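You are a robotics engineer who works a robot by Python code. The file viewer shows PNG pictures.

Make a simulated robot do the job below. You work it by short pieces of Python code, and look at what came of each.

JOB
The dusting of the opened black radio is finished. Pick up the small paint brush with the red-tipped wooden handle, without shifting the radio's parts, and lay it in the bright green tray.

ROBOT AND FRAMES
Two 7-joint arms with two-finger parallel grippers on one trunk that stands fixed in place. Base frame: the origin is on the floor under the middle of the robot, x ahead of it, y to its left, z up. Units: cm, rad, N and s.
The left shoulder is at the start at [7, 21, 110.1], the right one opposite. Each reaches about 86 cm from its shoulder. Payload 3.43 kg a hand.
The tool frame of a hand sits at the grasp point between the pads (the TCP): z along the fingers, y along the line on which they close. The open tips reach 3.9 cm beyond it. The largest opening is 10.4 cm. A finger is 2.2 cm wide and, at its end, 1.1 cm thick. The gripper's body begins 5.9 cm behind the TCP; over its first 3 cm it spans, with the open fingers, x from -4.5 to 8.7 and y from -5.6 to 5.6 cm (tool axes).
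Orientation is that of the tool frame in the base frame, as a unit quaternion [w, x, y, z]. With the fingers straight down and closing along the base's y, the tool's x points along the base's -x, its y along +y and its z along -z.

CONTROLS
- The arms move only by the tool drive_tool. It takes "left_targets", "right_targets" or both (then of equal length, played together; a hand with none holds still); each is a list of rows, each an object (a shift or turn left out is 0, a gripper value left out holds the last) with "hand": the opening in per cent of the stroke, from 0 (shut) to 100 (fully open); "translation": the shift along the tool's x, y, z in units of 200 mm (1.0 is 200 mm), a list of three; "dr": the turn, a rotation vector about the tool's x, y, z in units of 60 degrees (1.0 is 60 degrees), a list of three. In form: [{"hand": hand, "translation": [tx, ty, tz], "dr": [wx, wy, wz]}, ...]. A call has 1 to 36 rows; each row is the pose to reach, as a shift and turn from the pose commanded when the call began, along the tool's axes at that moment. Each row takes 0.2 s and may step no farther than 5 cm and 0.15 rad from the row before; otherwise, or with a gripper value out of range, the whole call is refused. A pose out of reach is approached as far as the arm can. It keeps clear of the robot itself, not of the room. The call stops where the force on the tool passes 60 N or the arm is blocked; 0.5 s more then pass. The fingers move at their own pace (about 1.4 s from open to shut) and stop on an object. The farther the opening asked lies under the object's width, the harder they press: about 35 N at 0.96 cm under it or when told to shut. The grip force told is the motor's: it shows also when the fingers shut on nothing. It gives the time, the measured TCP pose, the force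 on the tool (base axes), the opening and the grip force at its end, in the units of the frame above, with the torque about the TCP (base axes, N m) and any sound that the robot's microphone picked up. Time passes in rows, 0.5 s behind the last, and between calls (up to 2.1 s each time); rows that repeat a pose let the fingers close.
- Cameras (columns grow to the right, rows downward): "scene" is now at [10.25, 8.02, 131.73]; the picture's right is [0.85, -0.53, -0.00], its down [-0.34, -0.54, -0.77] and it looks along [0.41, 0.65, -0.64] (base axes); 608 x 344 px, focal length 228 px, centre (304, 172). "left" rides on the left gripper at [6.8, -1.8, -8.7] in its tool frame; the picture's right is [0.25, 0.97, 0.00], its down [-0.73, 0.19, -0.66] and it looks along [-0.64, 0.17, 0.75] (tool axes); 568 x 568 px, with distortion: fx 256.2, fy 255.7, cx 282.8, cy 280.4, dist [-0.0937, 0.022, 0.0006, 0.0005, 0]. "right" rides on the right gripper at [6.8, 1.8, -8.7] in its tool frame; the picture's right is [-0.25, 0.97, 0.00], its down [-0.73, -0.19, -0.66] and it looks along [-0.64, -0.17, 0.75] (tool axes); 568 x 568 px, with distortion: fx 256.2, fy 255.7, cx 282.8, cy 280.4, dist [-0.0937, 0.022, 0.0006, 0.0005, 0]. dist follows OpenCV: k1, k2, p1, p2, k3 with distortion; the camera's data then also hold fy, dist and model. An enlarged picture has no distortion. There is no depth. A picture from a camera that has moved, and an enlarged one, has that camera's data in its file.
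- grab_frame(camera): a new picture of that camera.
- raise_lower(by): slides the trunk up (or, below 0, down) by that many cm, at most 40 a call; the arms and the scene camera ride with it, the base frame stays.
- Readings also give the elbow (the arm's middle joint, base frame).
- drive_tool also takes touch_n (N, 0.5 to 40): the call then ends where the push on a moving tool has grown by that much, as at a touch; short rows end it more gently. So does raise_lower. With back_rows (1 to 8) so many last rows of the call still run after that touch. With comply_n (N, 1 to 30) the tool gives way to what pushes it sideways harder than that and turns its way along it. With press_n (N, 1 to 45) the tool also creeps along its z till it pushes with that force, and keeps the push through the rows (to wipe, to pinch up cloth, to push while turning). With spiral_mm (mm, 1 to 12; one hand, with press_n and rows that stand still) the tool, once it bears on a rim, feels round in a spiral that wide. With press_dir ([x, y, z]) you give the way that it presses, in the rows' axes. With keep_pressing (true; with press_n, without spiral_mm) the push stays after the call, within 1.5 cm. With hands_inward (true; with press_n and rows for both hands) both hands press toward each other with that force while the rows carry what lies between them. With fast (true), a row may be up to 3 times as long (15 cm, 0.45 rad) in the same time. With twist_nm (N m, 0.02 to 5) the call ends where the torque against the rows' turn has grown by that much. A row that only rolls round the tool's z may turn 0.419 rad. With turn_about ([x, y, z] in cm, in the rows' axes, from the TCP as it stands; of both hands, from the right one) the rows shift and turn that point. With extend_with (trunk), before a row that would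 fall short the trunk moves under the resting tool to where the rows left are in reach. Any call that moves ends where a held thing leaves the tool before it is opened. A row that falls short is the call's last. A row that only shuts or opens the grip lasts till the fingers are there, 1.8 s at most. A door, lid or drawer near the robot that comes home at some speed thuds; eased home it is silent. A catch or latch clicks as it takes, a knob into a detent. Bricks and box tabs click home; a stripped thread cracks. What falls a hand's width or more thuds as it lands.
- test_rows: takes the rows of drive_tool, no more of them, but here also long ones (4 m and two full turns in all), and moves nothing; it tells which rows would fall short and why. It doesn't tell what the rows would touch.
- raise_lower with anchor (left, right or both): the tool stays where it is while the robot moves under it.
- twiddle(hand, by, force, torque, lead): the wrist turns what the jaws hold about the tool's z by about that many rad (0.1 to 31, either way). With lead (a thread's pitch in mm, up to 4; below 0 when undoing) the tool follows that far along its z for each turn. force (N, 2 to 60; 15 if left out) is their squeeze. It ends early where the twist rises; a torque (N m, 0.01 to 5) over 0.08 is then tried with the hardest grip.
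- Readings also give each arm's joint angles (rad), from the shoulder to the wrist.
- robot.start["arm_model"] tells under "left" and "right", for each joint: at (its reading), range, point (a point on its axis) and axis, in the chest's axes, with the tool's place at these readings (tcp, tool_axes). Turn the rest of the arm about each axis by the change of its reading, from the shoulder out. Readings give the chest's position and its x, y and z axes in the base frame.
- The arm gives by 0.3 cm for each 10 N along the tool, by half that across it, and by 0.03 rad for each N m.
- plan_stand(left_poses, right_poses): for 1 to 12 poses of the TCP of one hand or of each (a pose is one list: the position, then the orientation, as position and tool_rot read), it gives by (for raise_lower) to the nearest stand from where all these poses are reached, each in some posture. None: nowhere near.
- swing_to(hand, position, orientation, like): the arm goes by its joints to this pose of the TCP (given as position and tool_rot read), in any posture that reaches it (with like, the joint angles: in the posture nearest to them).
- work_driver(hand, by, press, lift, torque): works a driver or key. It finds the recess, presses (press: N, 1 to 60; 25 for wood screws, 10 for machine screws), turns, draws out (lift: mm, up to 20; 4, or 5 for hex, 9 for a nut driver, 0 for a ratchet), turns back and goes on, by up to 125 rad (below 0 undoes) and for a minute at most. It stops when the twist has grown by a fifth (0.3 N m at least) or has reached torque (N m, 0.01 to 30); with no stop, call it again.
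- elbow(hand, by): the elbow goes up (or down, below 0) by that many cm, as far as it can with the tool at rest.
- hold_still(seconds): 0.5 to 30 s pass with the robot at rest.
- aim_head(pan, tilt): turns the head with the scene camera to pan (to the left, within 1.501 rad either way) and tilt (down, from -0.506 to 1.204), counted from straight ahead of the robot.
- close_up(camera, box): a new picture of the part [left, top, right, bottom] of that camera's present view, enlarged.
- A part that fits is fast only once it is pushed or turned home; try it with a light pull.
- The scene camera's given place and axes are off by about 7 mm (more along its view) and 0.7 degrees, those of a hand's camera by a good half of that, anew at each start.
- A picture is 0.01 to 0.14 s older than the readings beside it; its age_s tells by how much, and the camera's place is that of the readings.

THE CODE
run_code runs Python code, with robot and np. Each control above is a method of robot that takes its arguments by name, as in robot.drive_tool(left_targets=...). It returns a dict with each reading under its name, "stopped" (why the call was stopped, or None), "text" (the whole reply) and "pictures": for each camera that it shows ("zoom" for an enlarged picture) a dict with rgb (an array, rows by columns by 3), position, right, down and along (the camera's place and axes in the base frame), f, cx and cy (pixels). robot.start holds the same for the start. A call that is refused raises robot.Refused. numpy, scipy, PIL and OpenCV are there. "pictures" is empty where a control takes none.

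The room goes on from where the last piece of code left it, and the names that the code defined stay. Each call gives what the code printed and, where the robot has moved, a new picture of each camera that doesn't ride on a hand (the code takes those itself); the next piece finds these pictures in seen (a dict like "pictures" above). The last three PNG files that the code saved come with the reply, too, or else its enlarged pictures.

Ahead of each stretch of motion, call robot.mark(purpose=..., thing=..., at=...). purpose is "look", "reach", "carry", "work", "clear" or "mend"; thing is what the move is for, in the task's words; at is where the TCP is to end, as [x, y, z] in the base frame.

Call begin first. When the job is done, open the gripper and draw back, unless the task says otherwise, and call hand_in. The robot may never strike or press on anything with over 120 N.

Request:
begin()

```text
The code runs in /workdir/runs/start0.
clock: 0.0
left_position: [37.95, 41.59, 103.61]
left_tool_rot: [0.0, -0.001, 1.0, -0.001]
left_ft_force: [0.6, 0.9, -0.3]
left_ft_torque: [0.04, 0.0, 0.01]
left_opening: 10.39
left_grasp_force: 0.2
left_joint angles: [-0.152, 2.368, 0.169, 2.014, -1.129, 0.674, 2.307]
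left_elbow: [13.92, 45.43, 135.22]
right_position: [30.77, 3.19, 99.14]
right_tool_rot: [0.0, 0.0, 1.0, 0.001]
right_ft_force: [-0.7, -0.2, 0.3]
right_ft_torque: [0.01, 0.0, -0.02]
right_opening: 10.38
right_grasp_force: 0.0
right_joint angles: [2.035, 0.026, -1.354, 2.197, -1.459, 0.501, -2.463]
right_elbow: [38.64, -18.94, 126.66]
trunk travel left (down, up): [-59.6, 34.4]
chest position: [0.4, 0.14, 110.08]
chest axes: [[1.0, 0.0004, -0.003], [-0.0004, 1.0, -0.0019], [0.003, 0.0019, 1.0]]
head pan, tilt: [1.012, 0.691]
at 0 s; pictures: scene
```

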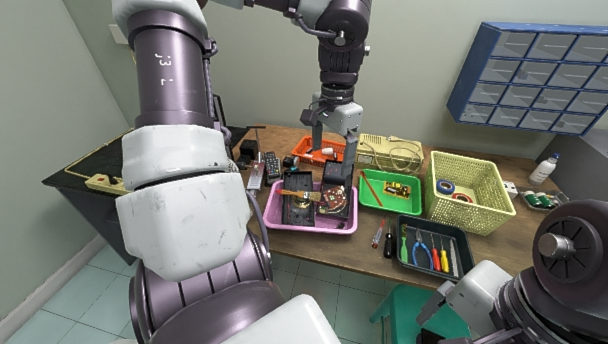

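```python
from PIL import Image
import cv2
print(robot.start.keys())
def save(p,name,scale=1):
    im=Image.fromarray(np.asarray(p['rgb']).astype(np.uint8))
    if scale!=1: im=im.resize((int(im.width*scale),int(im.height*scale)),Image.LANCZOS)
    im.save(name)
z=robot.close_up(camera='scene',box=[250,130,440,250])
print(z['text'])
Z1=z['pictures']['zoom']; save(Z1,'z1.png')
print({k:v for k,v in Z1.items() if k!='rgb'}, Z1['rgb'].shape)
l=robot.grab_frame(camera='left'); L0=l['pictures']['left']; save(L0,'l0.png',1.5)
print({k:v for k,v in L0.items() if k!='rgb'})
r=robot.grab_frame(camera='right'); R0=r['pictures']['right']; save(R0,'r0.png',1.5)
print({k:v for k,v in R0.items() if k!='rgb'})
S0=robot.start['pictures']['scene']
print({k:v for k,v in S0.items() if k!='rgb'})
```

```text
dict_keys(['stopped', 'text', 'clock', 'left_position', 'left_tool_rot', 'left_ft_force', 'left_ft_torque', 'left_opening', 'left_grasp_force', 'left_joint angles', 'left_elbow', 'right_position', 'right_tool_rot', 'right_ft_force', 'right_ft_torque', 'right_opening', 'right_grasp_force', 'right_joint angles', 'right_elbow', 'trunk travel left (down, up)', 'chest position', 'chest axes', 'head pan, tilt', 'pictures', 'arm_model'])
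2.87 times; it has an f, cx and cy of its own
{'position': array([ 10.25,   8.02, 131.73]), 'right': array([ 0.8481, -0.5299, -0.0015]), 'down': array([-0.3401, -0.5421, -0.7684]), 'along': array([ 0.4063,  0.6522, -0.6399]), 'f': 653.3, 'cx': 186.5, 'cy': 120.4, 'age_s': 0.091} (344, 608, 3)
{'position': array([ 30.94,  39.82, 112.1 ]), 'right': array([-0.2549,  0.967 ,  0.001 ]), 'down': array([0.7293, 0.1916, 0.6568]), 'along': array([ 0.635 ,  0.1681, -0.7541]), 'f': 256.2, 'cx': 282.8, 'cy': 280.4, 'fy': 255.7, 'dist': array([-0.0937,  0.022 ,  0.0006,  0.0005,  0.    ]), 'model': 'radial', 'age_s': 0.085}
{'position': array([ 23.99,   5.03, 107.96]), 'right': array([ 2.520e-01,  9.677e-01, -8.000e-04]), 'down': array([ 0.73  , -0.1895,  0.6568]), 'along': array([ 0.6354, -0.1662, -0.7542]), 'f': 256.2, 'cx': 282.8, 'cy': 280.4, 'fy': 255.7, 'dist': array([-0.0937,  0.022 ,  0.0006,  0.0005,  0.    ]), 'model': 'radial', 'age_s': 0.092}
{'position': array([ 10.25,   8.02, 131.73]), 'right': array([ 0.8481, -0.5299, -0.0015]), 'down': array([-0.3401, -0.5421, -0.7684]), 'along': array([ 0.4063,  0.6522, -0.6399]), 'f': 227.9, 'cx': 304.0, 'cy': 172.0, 'age_s': 0.091}
at 0 s; pictures: z1.png, l0.png, r0.png
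```

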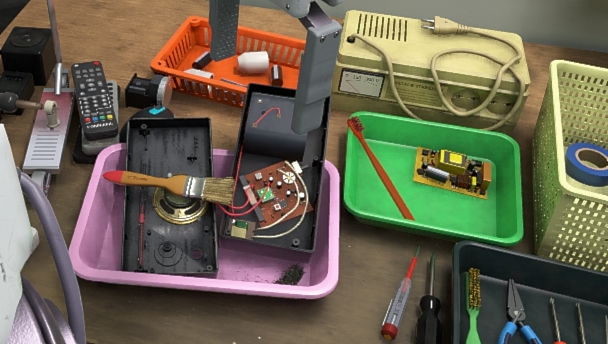

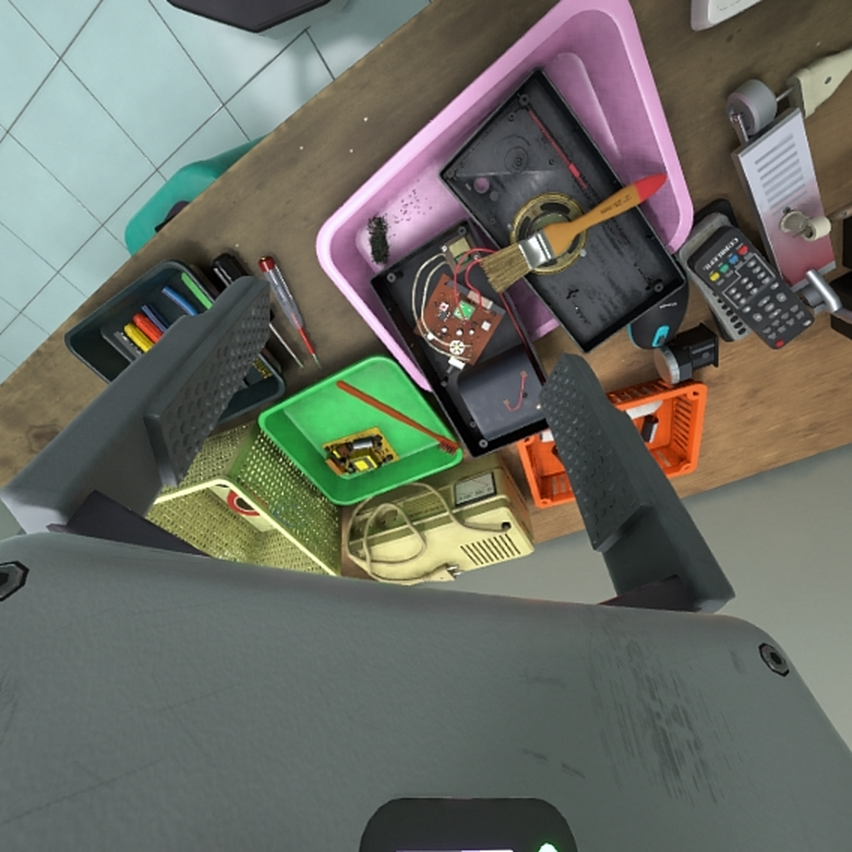

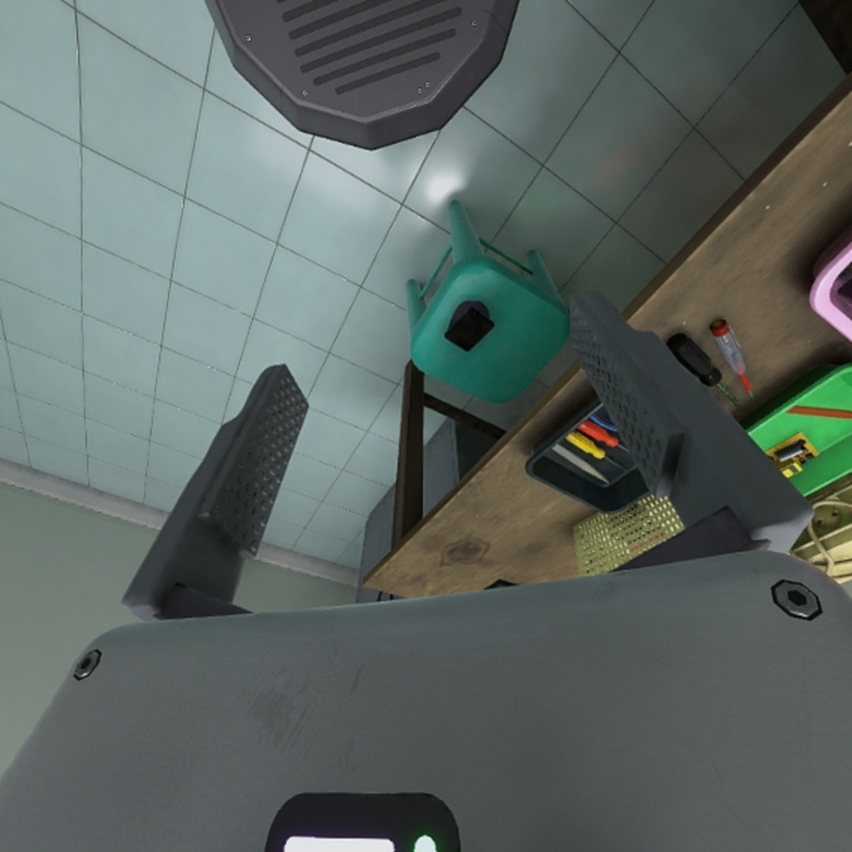

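```python
ZS=robot.close_up(camera='scene',box=[270,175,335,215])['pictures']['zoom']; save(ZS,'zs.png',2)
ZL=robot.close_up(camera='left',box=[310,80,460,230])['pictures']['zoom']; save(ZL,'zl.png',2)
for p in (ZS,ZL): print({k:v for k,v in p.items() if k!='rgb'}, p['rgb'].shape)
```

```text
{'position': array([ 10.25,   8.02, 131.73]), 'right': array([ 0.8481, -0.5299, -0.0015]), 'down': array([-0.3401, -0.5421, -0.7684]), 'along': array([ 0.4063,  0.6522, -0.6399]), 'f': 1959.8, 'cx': 316.9, 'cy': -25.8, 'age_s': 0.091} (344, 608, 3)
{'position': array([ 30.94,  39.82, 112.1 ]), 'right': array([-0.2549,  0.967 ,  0.001 ]), 'down': array([0.7293, 0.1916, 0.6568]), 'along': array([ 0.635 ,  0.1681, -0.7541]), 'f': 861.8, 'cx': -87.6, 'cy': 738.7, 'age_s': 0.085} (568, 568, 3)
at 0 s; pictures: zs.png, zl.png
```

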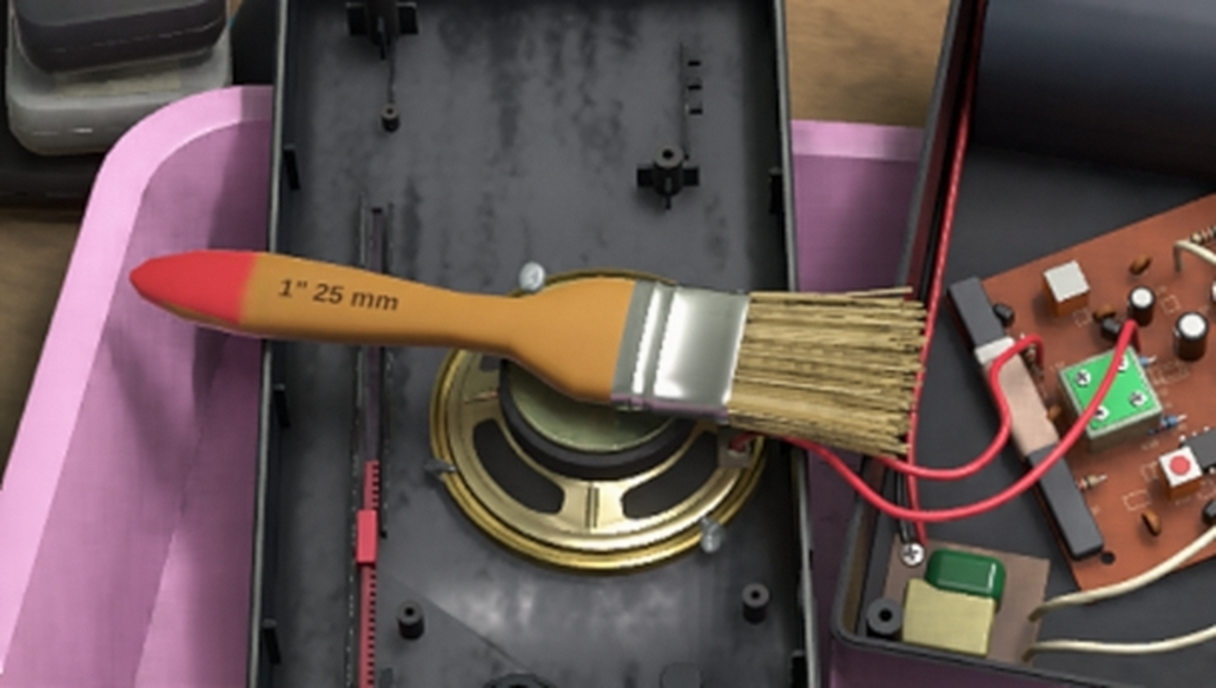

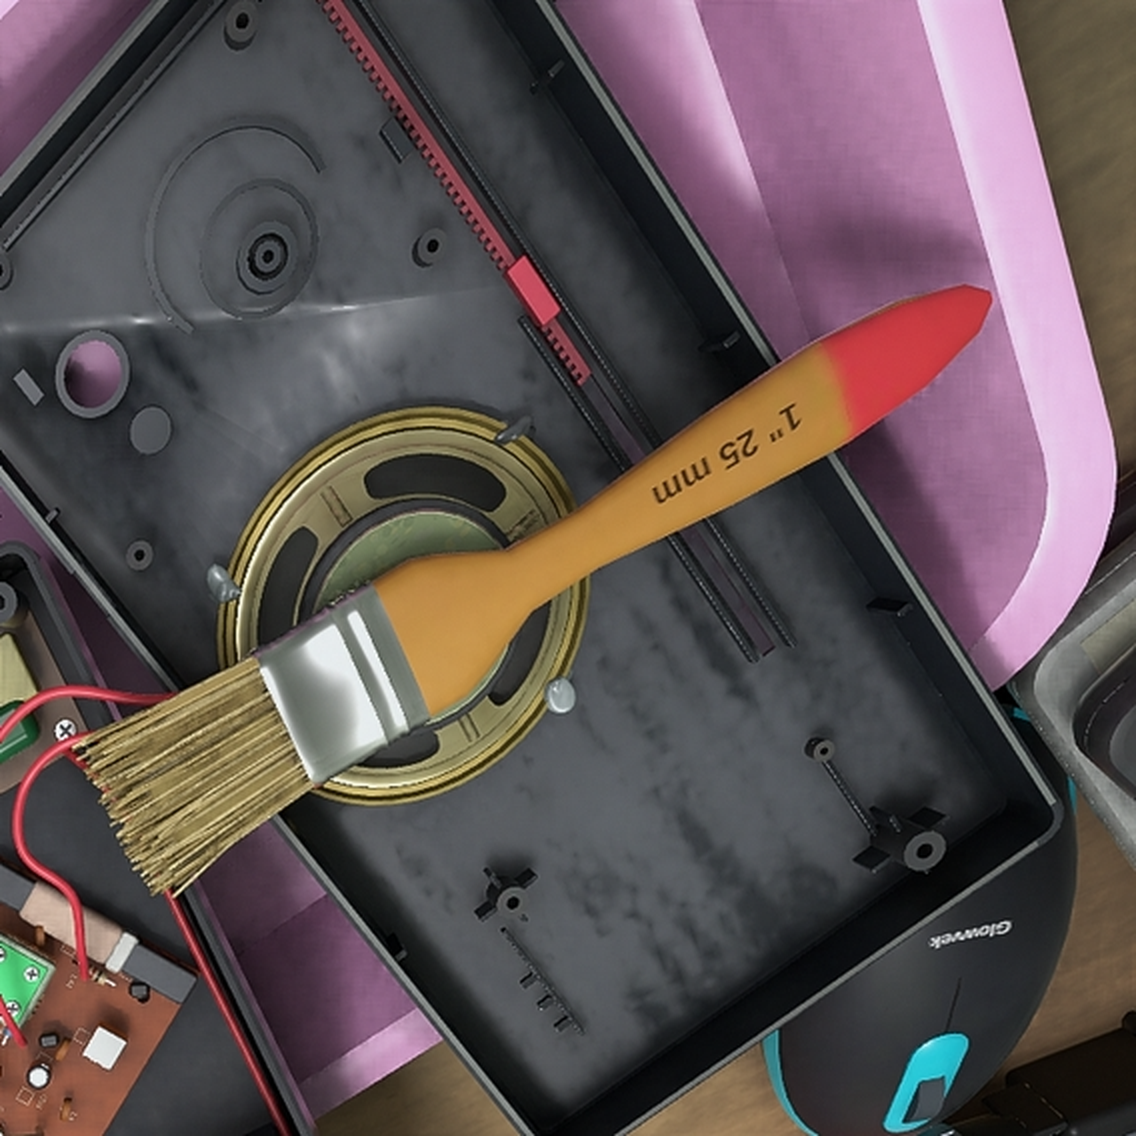

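```python
def ray(p,u,v,s=1):
    u=(u+0.5)/s-0.5; v=(v+0.5)/s-0.5
    if 'dist' in p:
        K=np.array([[p['f'],0,p['cx']],[0,p['fy'],p['cy']],[0,0,1]])
        x,y=cv2.undistortPoints(np.array([[[u,v]]],float),K,np.array(p['dist']))[0,0]
    else:
        x=(u-p['cx'])/p['f']; y=(v-p['cy'])/p['f']
    d=x*np.array(p['right'])+y*np.array(p['down'])+np.array(p['along'])
    return np.array(p['position'],float),d/np.linalg.norm(d)
def tri(*rays):
    A=np.zeros((3,3));b=np.zeros(3)
    for o,d in rays:
        M=np.eye(3)-np.outer(d,d);A+=M;b+=M@o
    X=np.linalg.solve(A,b)
    e=[(np.eye(3)-np.outer(d,d))@(X-o) for o,d in rays]
    return X,e
def proj(p,X):
    d=np.array(X)-p['position']; c=np.array([d@p['right'],d@p['down'],d@p['along']])
    if 'dist' in p:
        K=np.array([[p['f'],0,p['cx']],[0,p['fy'],p['cy']],[0,0,1]])
        return cv2.projectPoints(c[None],np.zeros(3),np.zeros(3),K,np.array(p['dist']))[0][0,0]
    return np.array([p['cx']+p['f']*c[0]/c[2],p['cy']+p['f']*c[1]/c[2]])
def onz(r,z):
    o,d=r; return o+d*(z-o[2])/d[2]
np.set_printoptions(precision=2,suppress=True)
pts={'tip':((131,277),(990,295)),
'red_far':((256,253),(851,438)),
'red_near':((240,322),(820,342)),
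'ferr_h_far':((636,280),(431,714)),
'ferr_h_near':((612,396),(375,584)),
'ferr_b_far':((750,293),(316,783)),
'ferr_b_near':((727,407),(259,657)),
'bristle_far':((915,290),(168,895)),
'bristle_near':((903,452),(77,750)),
'post1':((668,155),(512,903)),
'post2':((390,116),(821,749)),
'post3':((410,611),(432,245)),
'post4':((756,596),(139,555)),
'glue1':((531,274),(560,694)),
'glue2':((710,536),(220,580)),
'slider':((367,535),(533,290)),
'screw':((911,553),(66,730)),
}
for k,(a,b) in pts.items():
    X,e=tri(ray(ZS,*a,2),ray(ZL,*b,2)); print(k,X,e[0])
ZS2=robot.close_up(camera='scene',box=[350,160,430,222])['pictures']['zoom']; save(ZS2,'zs2.png',2)
ZL2=robot.close_up(camera='left',box=[165,215,320,355])['pictures']['zoom']; save(ZL2,'zl2.png',2)
ZR2=robot.close_up(camera='right',box=[448,210,568,340])['pictures']['zoom']; save(ZR2,'zr2.png',2)
```

```text
tip [30.06 58.25 79.58] [-0.14  0.15  0.09]
red_far [32.28 57.3  79.8 ] [-0.13  0.12  0.06]
red_near [31.28 56.13 79.5 ] [-0.14  0.14  0.07]
ferr_h_far [37.95 52.78 79.81] [-0.15  0.1   0.01]
ferr_h_near [36.38 51.11 79.04] [-0.14  0.1   0.01]
ferr_b_far [39.59 51.35 79.79] [-0.14  0.09 -0.  ]
ferr_b_near [37.97 49.62 79.15] [-0.13  0.08 -0.  ]
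bristle_far [42.1  49.47 80.11] [-0.09  0.05 -0.02]
bristle_near [40.34 47.16 78.83] [-0.05  0.03 -0.01]
post1 [41.14 56.68 78.38] [-0.14  0.1   0.01]
post2 [36.95 60.66 78.49] [-0.17  0.16  0.07]
post3 [31.73 50.55 76.46] [-0.1   0.08  0.02]
post4 [37.44 47.62 76.2 ] [-0.07  0.04 -0.  ]
glue1 [37.42 55.8  77.75] [-0.13  0.1   0.02]
glue2 [37.44 49.22 76.33] [-0.08  0.05 -0.  ]
slider [31.86 52.44 76.68] [-0.11  0.09  0.03]
screw [41.02 47.6  75.25] [-0.04  0.02 -0.01]
at 0 s; pictures: zs2.png, zl2.png, zr2.png
```

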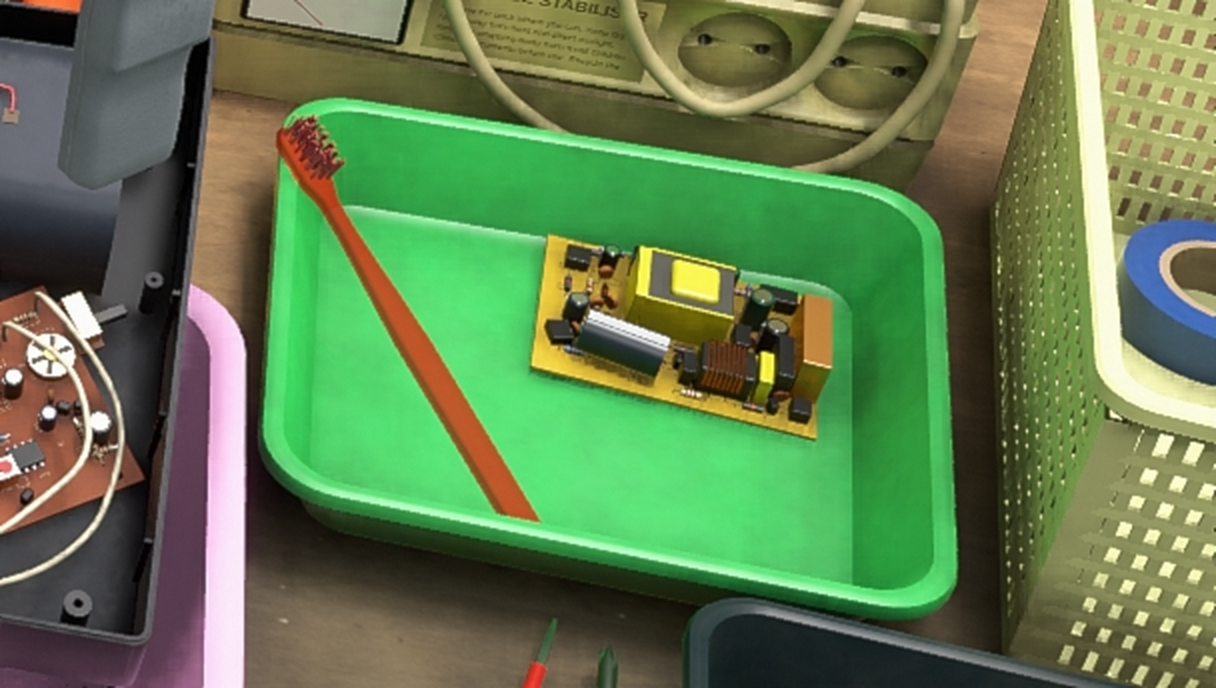

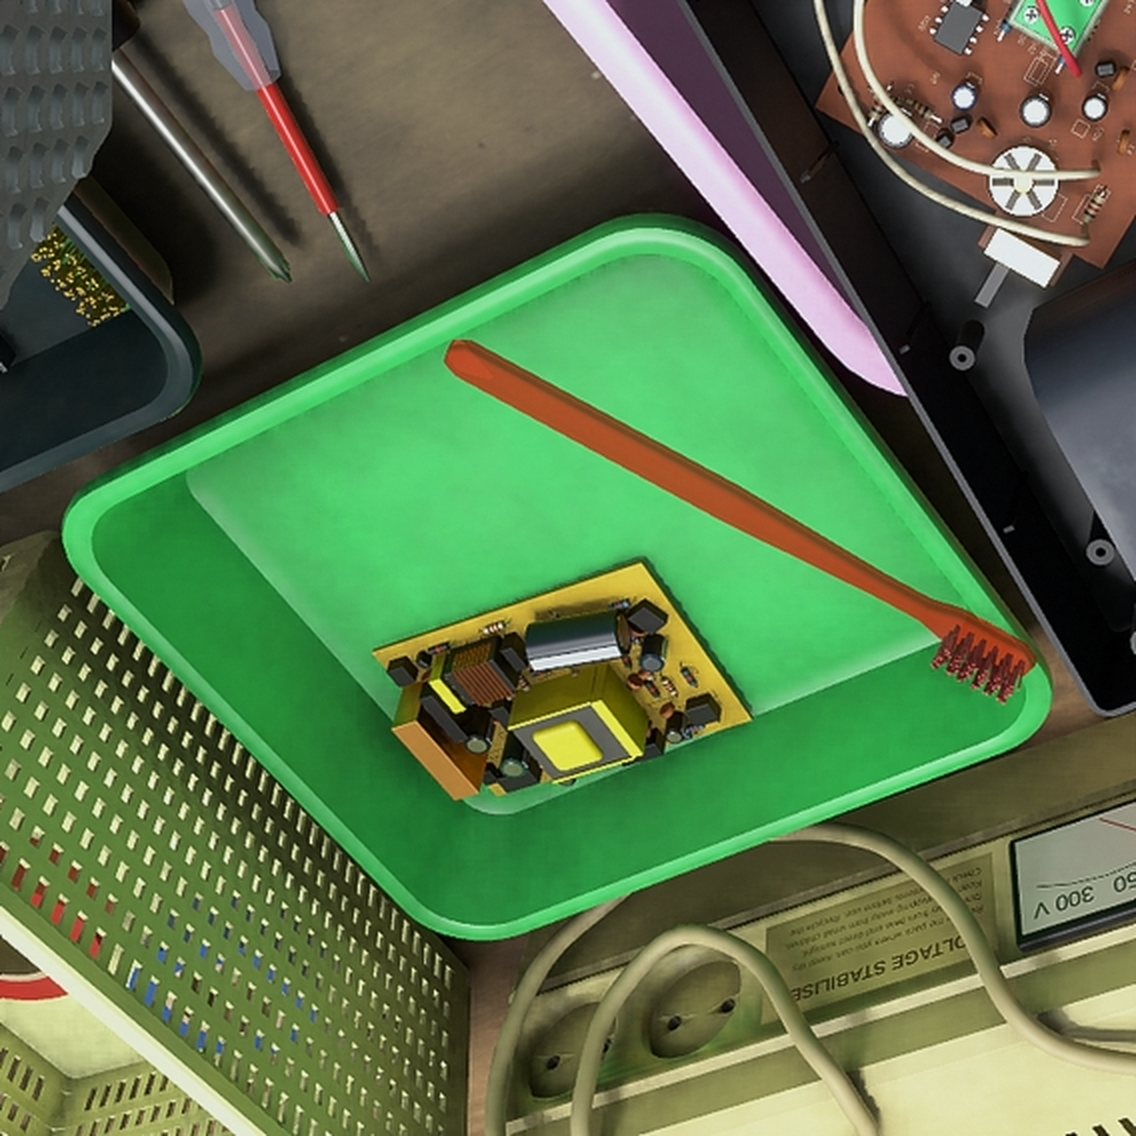

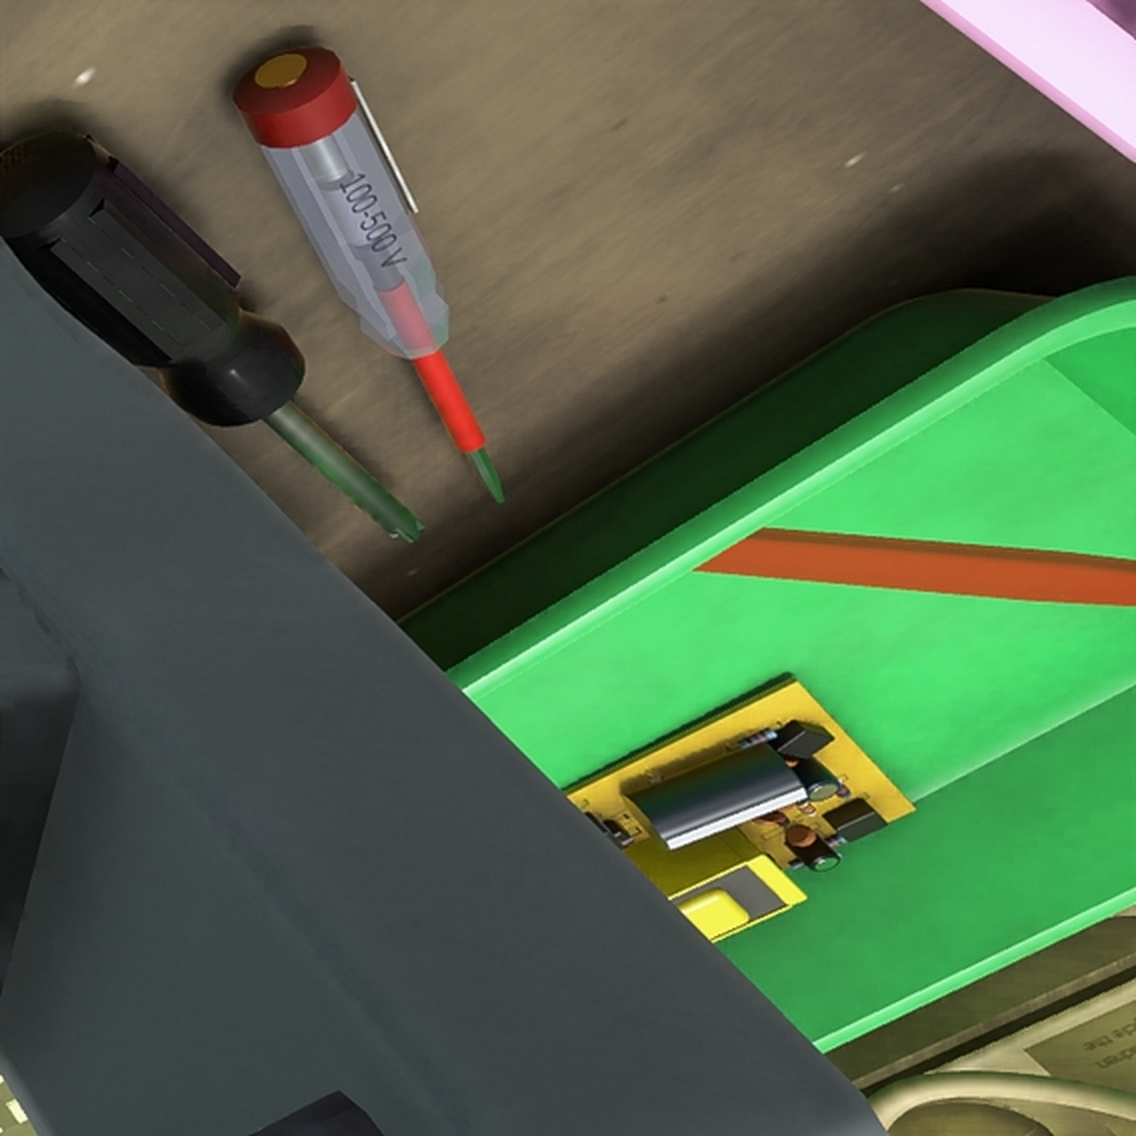

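```python
P={'pcb_nl':((531,368),(642,562),(793,679)),
'pcb_fl':((549,235),(752,719),(915,810)),
'tester_tip':((555,619),(368,281),(502,501)),
'tester_red':((537,665),(329,211),(473,447)),
'phil_tip':((610,648),(288,279),(416,538)),
'speck':((286,619),(596,75),(853,160)),
}
for k,(a,b,c) in P.items():
    ra,rb,rc=ray(ZS2,*a,2),ray(ZL2,*b,2),ray(ZR2,*c,2)
    print(k,'SL',tri(ra,rb)[0],'LR',tri(rb,rc)[0],tri(rb,rc)[1][0],'SR',tri(ra,rc)[0],'all',tri(ra,rb,rc)[0])
P2={'pcb_nr':((816,436),(373,652)),'tb_head':((283,133),(1031,655)),'heat':((832,367),(393,729)),'wheel':((50,354),(1023,181)),'post':((153,281),(1100,551))}
for k,(a,b) in P2.items():
    ra,rb=ray(ZS2,*a,2),ray(ZL2,*b,2); print(k,tri(ra,rb))
```

```text
pcb_nl SL [65.76 42.53 73.24] LR [64.27 42.33 75.7 ] [ 0.12 -0.04  0.1 ] SR [60.86 39.39 78.28] all [64.12 42.04 75.37]
pcb_fl SL [71.34 46.91 73.14] LR [69.29 46.45 75.91] [ 0.12 -0.04  0.12] SR [65.41 43.04 78.6 ] all [69.09 46.08 75.63]
tester_tip SL [57.78 34.39 74.  ] LR [57.07 34.53 75.85] [ 0.15 -0.05  0.12] SR [54.34 32.34 78.28] all [56.96 34.32 75.49]
tester_red SL [55.87 33.38 74.23] LR [55.38 33.52 75.89] [ 0.17 -0.05  0.12] SR [52.96 31.59 78.09] all [55.25 33.34 75.54]
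phil_tip SL [57.86 32.59 74.51] LR [57.21 32.79 76.27] [ 0.17 -0.05  0.13] SR [54.4  30.65 78.77] all [57.11 32.57 75.91]
speck SL [51.49 38.88 73.25] LR [50.9  38.84 75.05] [ 0.15 -0.04  0.08] SR [49.31 37.08 76.7 ] all [50.84 38.68 74.71]
pcb_nr (array([70.87, 35.49, 73.57]), [array([0.31, 0.01, 0.33]), array([-0.31, -0.01, -0.33])])
tb_head (array([64.03, 53.26, 76.21]), [array([ 0.13, -0.01,  0.12]), array([-0.13,  0.01, -0.12])])
heat (array([72.19, 36.49, 75.16]), [array([0.32, 0.03, 0.37]), array([-0.32, -0.03, -0.37])])
wheel (array([49.61, 48.28, 77.2 ]), [array([ 0.05, -0.02,  0.02]), array([-0.05,  0.02, -0.02])])
post (array([63.27, 56.04, 69.28]), [array([1.52, 0.02, 1.25]), array([-1.52, -0.02, -1.25])])
at 0 s; pictures: none, as the robot has not moved
```

```python
ZS3=robot.close_up(camera='scene',box=[270,205,400,285])['pictures']['zoom']; save(ZS3,'zs3.png',2)
ZL3=robot.close_up(camera='left',box=[130,50,310,230])['pictures']['zoom']; save(ZL3,'zl3.png',2)
ZR3=robot.close_up(camera='right',box=[408,85,568,245])['pictures']['zoom']; save(ZR3,'zr3.png',2)
```

```text
at 0 s; pictures: zs3.png, zl3.png, zr3.png
```

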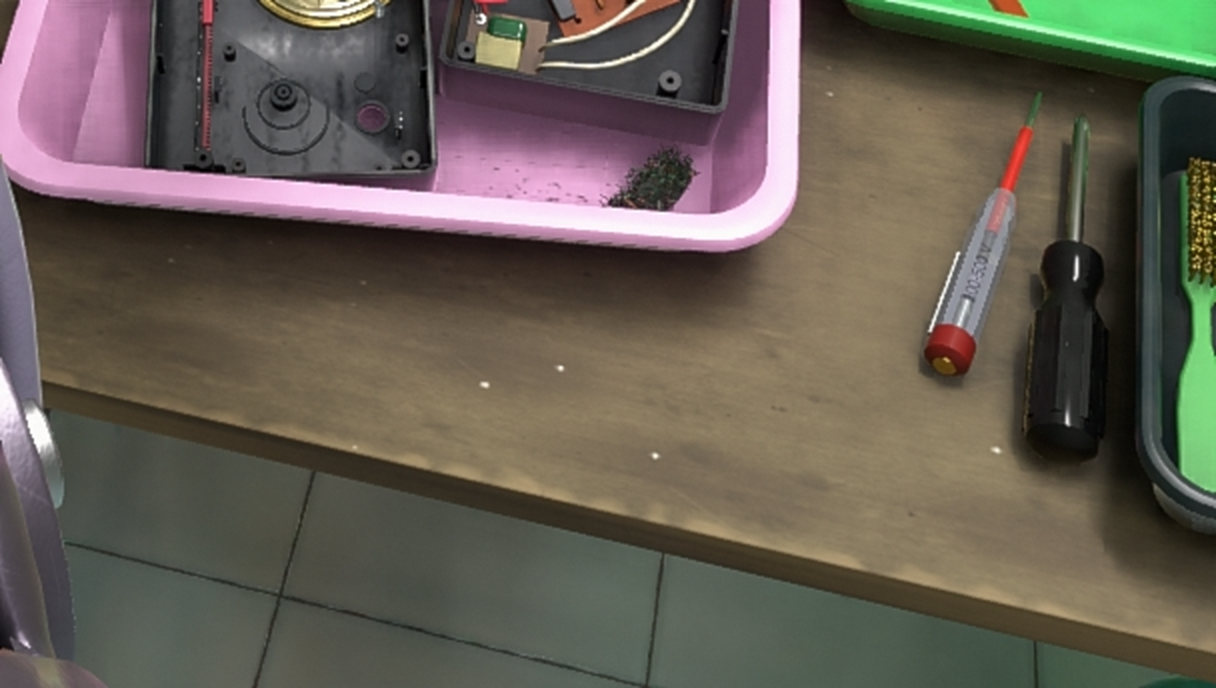

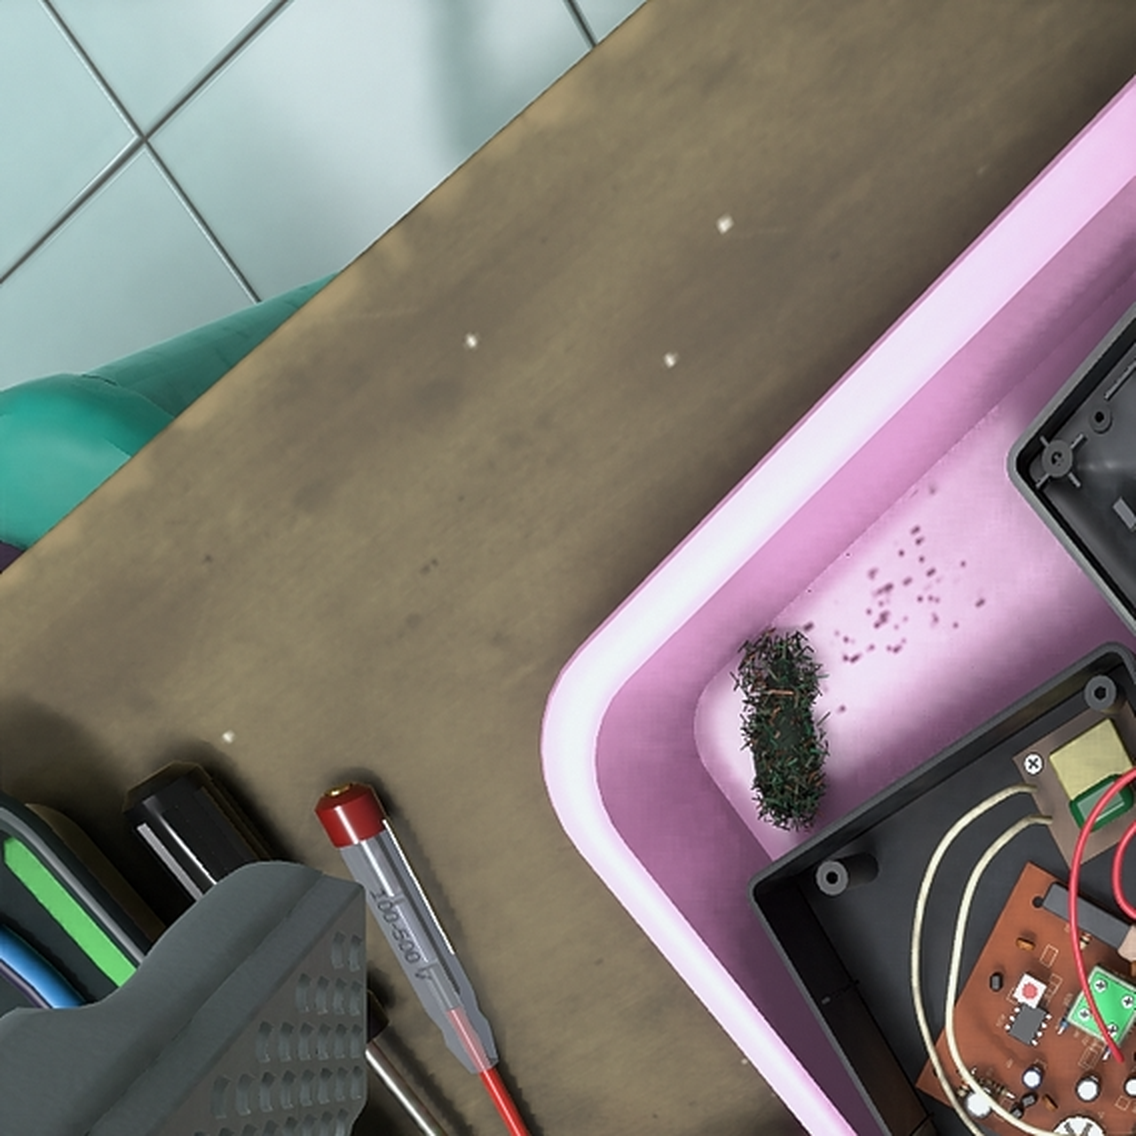

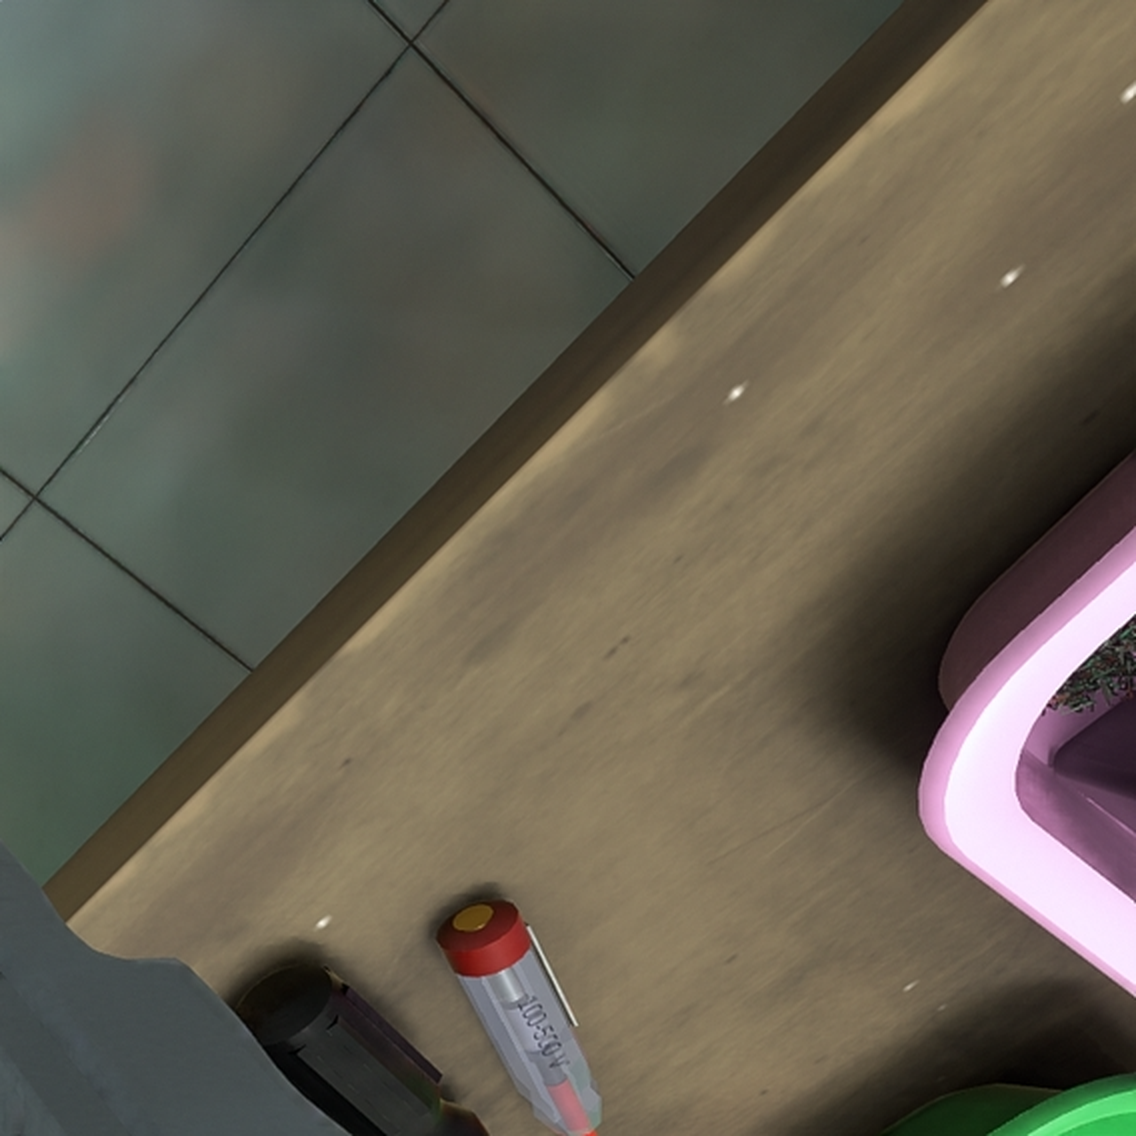

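```python
from scipy.spatial.transform import Rotation as Rot
from scipy.optimize import least_squares
obs={}
def add(name,cam,p,uv,s=2): obs.setdefault(name,[]).append((cam,p,uv,s))
for k,(a,b) in pts.items():
    if 'bristle' in k: continue
    add(k,'S',ZS,a); add(k,'L',ZL,b)
for k,(a,b,c) in P.items(): add(k,'S',ZS2,a); add(k,'L',ZL2,b); add(k,'R',ZR2,c)
for k,(a,b) in P2.items():
    if k in('post','tb_head'): continue
    add(k,'S',ZS2,a); add(k,'L',ZL2,b)
P3={'speck1':((484,384),(725,224),(1130,93)),'speck2':((560,368),(671,360),(1011,277)),'speck3':((655,456),(472,341),(736,392)),'speck4':((996,450),(228,737),(323,921)),'speck5':((911,514),(207,559),(346,763))}
for k,(a,b,c) in P3.items(): add(k,'S',ZS3,a); add(k,'L',ZL3,b); add(k,'R',ZR3,c)
for k,(a,b) in {'postA':((670,79),(832,877)),'postB':((466,49),(1100,692)),'postC':((410,158),(1057,457))}.items(): add(k,'S',ZS3,a); add(k,'L',ZL3,b)
add('postD','S',ZS2,(153,281)); add('postD','L',ZL2,(962,357))
def corr(p,e):
    A=np.array([p['right'],p['down'],p['along']]).T
    A2=A@Rot.from_rotvec(e[3:]).as_matrix()
    q=dict(p); q['position']=p['position']+A@e[:3]; q['right'],q['down'],q['along']=A2.T
    return q
sig={'S':np.array([.4,.4,.6,.007,.007,.007]),'L':np.array([.22,.22,.33,.004,.004,.004]),'R':np.array([.22,.22,.33,.004,.004,.004])}
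def BA():
    names=list(obs)
    X0=np.array([tri(*[ray(p,*uv,s) for c,p,uv,s in obs[n]])[0] for n in names])
    def res(x):
        E={c:x[6*i:6*i+6]*sig[c] for i,c in enumerate('SLR')}
        zt=x[18]; X=x[19:].reshape(-1,3); r=list(x[:18]); cache={}
        for n,Xi in zip(names,X):
            for c,p,uv,s in obs[n]:
                if id(p) not in cache: cache[id(p)]=corr(p,E[c])
                q=cache[id(p)]
                r+=list((proj(q,Xi)-((np.array(uv)+.5)/s-.5))/1.0)
            if n.startswith('speck'): r.append((Xi[2]-zt)/0.02)
        return np.array(r)
    sol=least_squares(res,np.r_[np.zeros(18),75,X0.ravel()],loss='soft_l1',f_scale=2)
    x=sol.x; C=np.linalg.inv(sol.jac.T@sol.jac); sd=np.sqrt(np.diag(C))
    E={c:x[6*i:6*i+6]*sig[c] for i,c in enumerate('SLR')}
    print('err in sigmas',x[:18],'table',x[18],sd[18],'rms',np.sqrt(np.mean(sol.fun**2)))
    XX=dict(zip(names,x[19:].reshape(-1,3)))
    for n,s_ in zip(names,sd[19:].reshape(-1,3)): print(n,XX[n],s_)
    return E,XX,x[18]
E,XX,zt=BA()
def ortho(p,z,x0,x1,y0,y1,k=30):
    xs=np.arange(x0,x1,1/k); ys=np.arange(y1,y0,-1/k)
    Xg,Yg=np.meshgrid(xs,ys); D=np.stack([Xg,Yg,np.full_like(Xg,z)],-1)-p['position']
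    a=D@p['along']; u=p['cx']+p['f']*(D@p['right'])/a; v=p['cy']+p['f']*(D@p['down'])/a
    im=cv2.remap(np.asarray(p['rgb']).astype(np.uint8),u.astype(np.float32),v.astype(np.float32),cv2.INTER_CUBIC)
    for x in range(int(np.ceil(x0/2)*2),int(x1),2):
        c=int((x-x0)*k); im[:,c]=(im[:,c]*.6+100); cv2.putText(im,str(x),(c+2,14),0,.5,(255,255,0),1)
    for y in range(int(np.ceil(y0/2)*2)+2,int(y1),2):
        c=int((y1-y)*k); im[c]=(im[c]*.6+100); cv2.putText(im,str(y),(2,c-2),0,.5,(255,255,0),1)
    return im
Image.fromarray(ortho(corr(ZL2,E['L']),zt+.3,48,82,24,58)).save('o1.png')
Image.fromarray(ortho(corr(ZS2,E['S']),zt+.3,48,82,24,58)).save('o2.png')
```

```text
err in sigmas [-0.3  -0.36 -0.53  0.61 -0.36 -3.09 -0.58  0.44  0.54  0.41  0.6  -0.59
  0.19 -0.67 -0.26  1.67 -1.48  0.42] table 74.62833848781425 0.44608592466758246 rms 0.43686549366875527
tip [30.03 58.17 79.85] [0.24 0.4  0.42]
red_far [32.23 57.12 80.25] [0.24 0.39 0.42]
red_near [31.24 55.97 79.93] [0.24 0.38 0.42]
ferr_h_far [37.68 52.36 80.89] [0.26 0.35 0.41]
ferr_h_near [36.21 50.78 79.99] [0.26 0.34 0.41]
ferr_b_far [39.25 50.9  81.01] [0.27 0.34 0.41]
ferr_b_near [37.75 49.29 80.23] [0.26 0.32 0.41]
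post1 [40.65 55.99 79.78] [0.29 0.4  0.44]
post2 [36.72 60.26 79.28] [0.27 0.44 0.45]
post3 [31.73 50.35 77.1 ] [0.24 0.33 0.43]
post4 [37.3  47.36 77.23] [0.26 0.31 0.43]
glue1 [37.19 55.36 78.76] [0.27 0.38 0.44]
glue2 [37.28 48.92 77.37] [0.26 0.32 0.43]
slider [31.85 52.22 77.29] [0.24 0.35 0.43]
screw [40.74 47.29 76.52] [0.29 0.31 0.44]
pcb_nl [64.53 42.42 75.16] [0.5  0.3  0.47]
pcb_fl [69.67 46.6  75.3 ] [0.56 0.35 0.48]
tester_tip [57.22 34.56 75.42] [0.41 0.24 0.45]
tester_red [55.51 33.55 75.48] [0.4  0.23 0.45]
phil_tip [57.38 32.8  75.85] [0.41 0.23 0.44]
speck [51.01 38.9  74.64] [0.36 0.26 0.45]
pcb_nr [69.92 35.71 75.16] [0.56 0.27 0.49]
heat [71.16 36.69 76.73] [0.57 0.27 0.47]
wheel [48.78 47.79 79.01] [0.35 0.32 0.44]
speck1 [33.04 35.47 74.62] [0.24 0.23 0.45]
speck2 [35.5  34.73 74.63] [0.25 0.23 0.45]
speck3 [36.26 30.66 74.63] [0.25 0.21 0.45]
speck4 [45.72 25.26 74.63] [0.32 0.19 0.45]
speck5 [41.88 25.04 74.63] [0.29 0.19 0.45]
postA [43.8  40.16 78.54] [0.3  0.26 0.43]
postB [38.42 44.93 78.52] [0.27 0.29 0.44]
postC [34.8  42.89 76.97] [0.25 0.28 0.44]
postD [52.18 47.45 80.67] [0.38 0.32 0.43]
at 0 s; pictures: o1.png, o2.png
```

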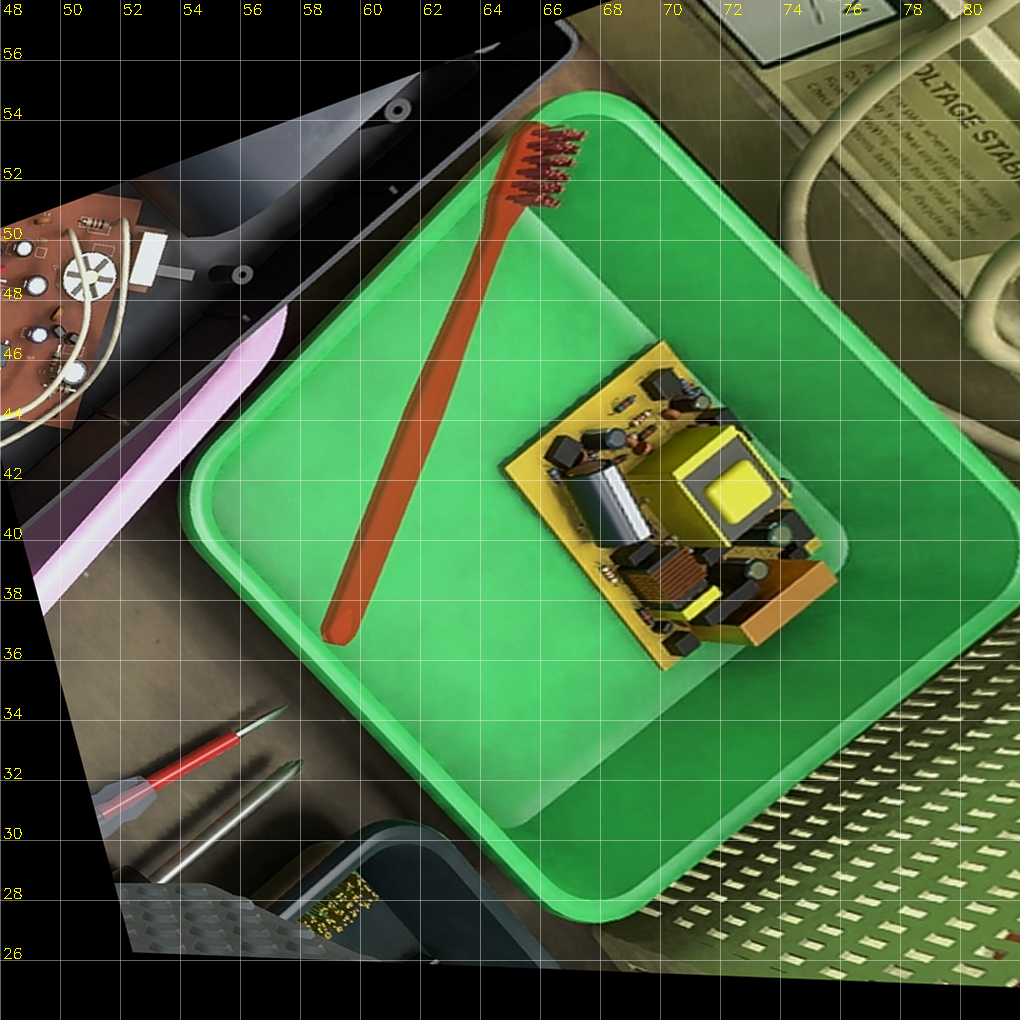

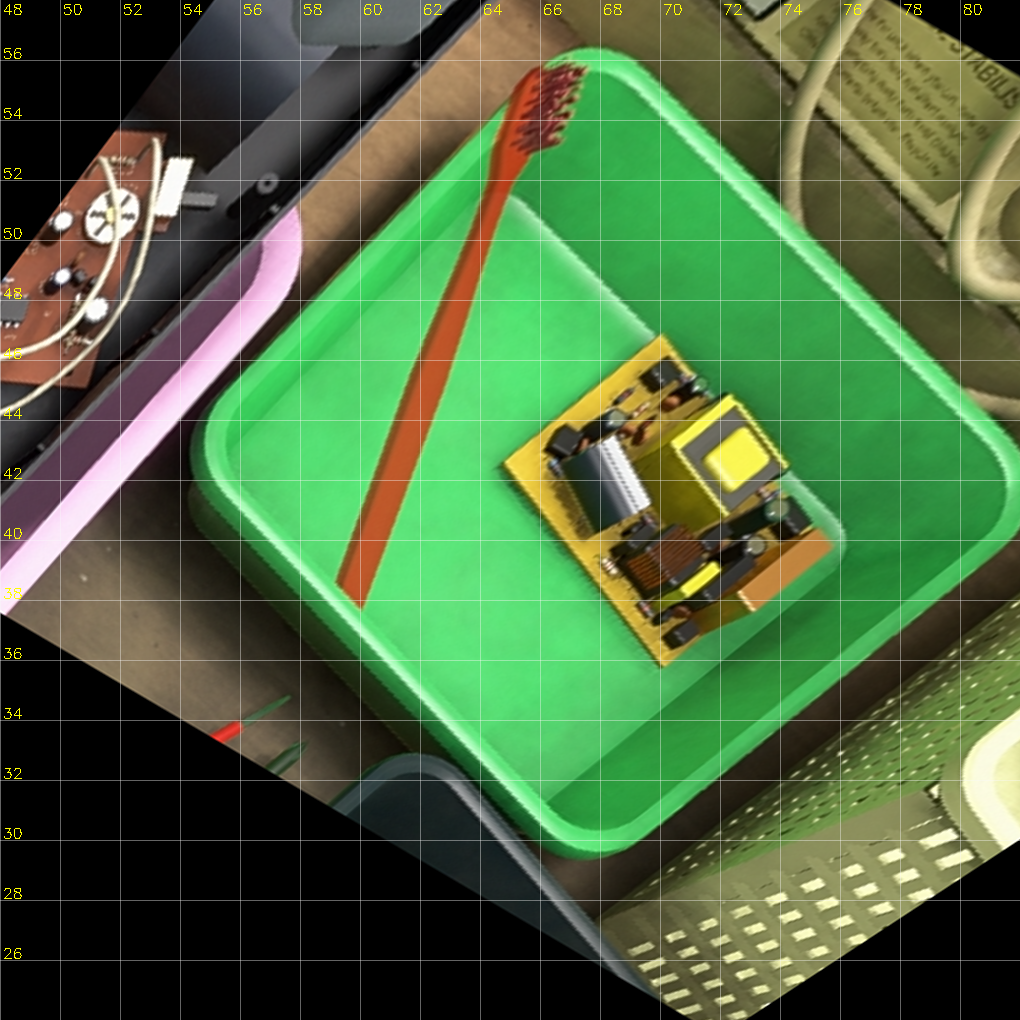

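```python
sig={'S':np.array([.5,.5,.8,.012,.012,.012]),'L':np.array([.25,.25,.4,.006,.006,.006]),'R':np.array([.25,.25,.4,.006,.006,.006])}
add('tb_head','S',ZS2,(283,130)); add('tb_head','L',ZL2,(1033,660))
E,XX,zt=BA()
cS=lambda p:corr(p,E['S']); cL=lambda p:corr(p,E['L'])
print('tb tail',onz(ray(cL(ZL2),452,352,2),zt+.7))
# shell rim corners
for n,(a,b) in {'far-left':((128,120),(686,279)),'far-right':((210,119),(584,352)),'back far-right':((329,98),(476,455))}.items():
    print(n,tri(ray(cS(Z1),*a),ray(cL(L0),*b,1.5)))
print(robot.start['arm_model']['left'])
ZF=robot.close_up(camera='scene',box=[290,95,380,185])['pictures']['zoom']; save(ZF,'zf.png',2)
```

```text
err in sigmas [-0.24 -0.46 -0.46  0.22 -0.27 -1.85 -0.47  0.31  0.47  0.3   0.6  -0.43
  0.12 -0.55 -0.21  1.22 -1.08  0.12] table 74.5223948332547 0.5210232409029719 rms 0.37127768320262533
tip [29.99 58.26 79.72] [0.29 0.46 0.48]
red_far [32.2  57.22 80.12] [0.3  0.45 0.48]
red_near [31.21 56.06 79.81] [0.29 0.44 0.48]
ferr_h_far [37.67 52.44 80.77] [0.32 0.41 0.47]
ferr_h_near [36.2  50.85 79.88] [0.31 0.39 0.47]
ferr_b_far [39.24 50.98 80.9 ] [0.33 0.39 0.47]
ferr_b_near [37.74 49.35 80.12] [0.32 0.38 0.47]
post1 [40.66 56.1  79.63] [0.35 0.46 0.5 ]
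post2 [36.71 60.39 79.12] [0.33 0.51 0.51]
post3 [31.7  50.41 76.98] [0.29 0.39 0.5 ]
post4 [37.29 47.42 77.11] [0.32 0.36 0.5 ]
glue1 [37.18 55.46 78.61] [0.33 0.45 0.5 ]
glue2 [37.27 48.99 77.25] [0.32 0.38 0.5 ]
slider [31.82 52.29 77.17] [0.3  0.41 0.5 ]
screw [40.73 47.36 76.39] [0.34 0.37 0.51]
pcb_nl [64.6  42.5  75.01] [0.59 0.37 0.55]
pcb_fl [69.76 46.69 75.14] [0.67 0.42 0.56]
tester_tip [57.27 34.6  75.3 ] [0.49 0.29 0.52]
tester_red [55.56 33.59 75.35] [0.47 0.28 0.52]
phil_tip [57.43 32.85 75.72] [0.49 0.28 0.52]
speck [51.04 38.94 74.53] [0.43 0.32 0.52]
pcb_nr [70.   35.77 75.03] [0.66 0.33 0.56]
heat [71.24 36.76 76.61] [0.67 0.34 0.54]
wheel [48.8  47.86 78.89] [0.42 0.38 0.51]
speck1 [33.03 35.5  74.52] [0.29 0.27 0.52]
speck2 [35.49 34.76 74.52] [0.3  0.27 0.52]
speck3 [36.25 30.68 74.52] [0.3  0.24 0.52]
speck4 [45.74 25.27 74.52] [0.38 0.23 0.52]
speck5 [41.89 25.05 74.52] [0.35 0.23 0.52]
postA [43.81 40.2  78.44] [0.36 0.31 0.5 ]
postB [38.41 44.98 78.42] [0.32 0.34 0.5 ]
postC [34.78 42.94 76.87] [0.3  0.32 0.51]
postD [52.2  47.52 80.56] [0.45 0.38 0.49]
tb_head [62.18 52.53 78.64] [0.61 0.47 0.56]
tb tail [58.88 36.75 75.22]
far-left (array([36.01, 63.48, 81.63]), [array([ 0., -0., -0.]), array([-0.,  0.,  0.])])
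far-right (array([44.68, 58.64, 81.65]), [array([-0.01,  0.01, -0.  ]), array([ 0.01, -0.01,  0.  ])])
back far-right (array([58.01, 52.67, 83.74]), [array([ 0.02, -0.  ,  0.02]), array([-0.02,  0.  , -0.02])])
{'at': [-0.15115, 2.36754, 0.17, 2.01498, -1.1301, 0.673, 2.30767], 'range': [[-1.15192, 2.96706], [-0.40143, 2.56563], [-2.56563, 2.56563], [0.03491, 2.51327], [-1.46608, 1.46608], [-2.00713, 2.00713], [-3.00197, 3.00197]], 'point': [[6.67, 13.68, 0.07], [6.67, 20.75, 0.08], [7.8, 28.18, 7.63], [13.43, 45.16, 25.16], [33.99, 37.78, 19.68], [37.19, 41.3, 13.79], [37.22, 41.31, 8.29]], 'axis': [[0.0, -1.0, -0.0019], [0.989, 0.0003, -0.1477], [-0.1056, -0.6977, -0.7086], [0.0655, 0.7061, -0.7051], [-0.5217, -0.578, -0.6274], [-0.7413, 0.6711, -0.0019], [-0.0049, -0.0027, 1.0]], 'slides': [False, False, False, False, False, False, False], 'tcp': [37.29, 41.35, -6.16], 'tool_axes': [[-1.0, -0.0012, -0.0049], [-0.0012, 1.0, 0.0027], [0.0049, 0.0027, -1.0]]}
at 0 s; pictures: zf.png
```

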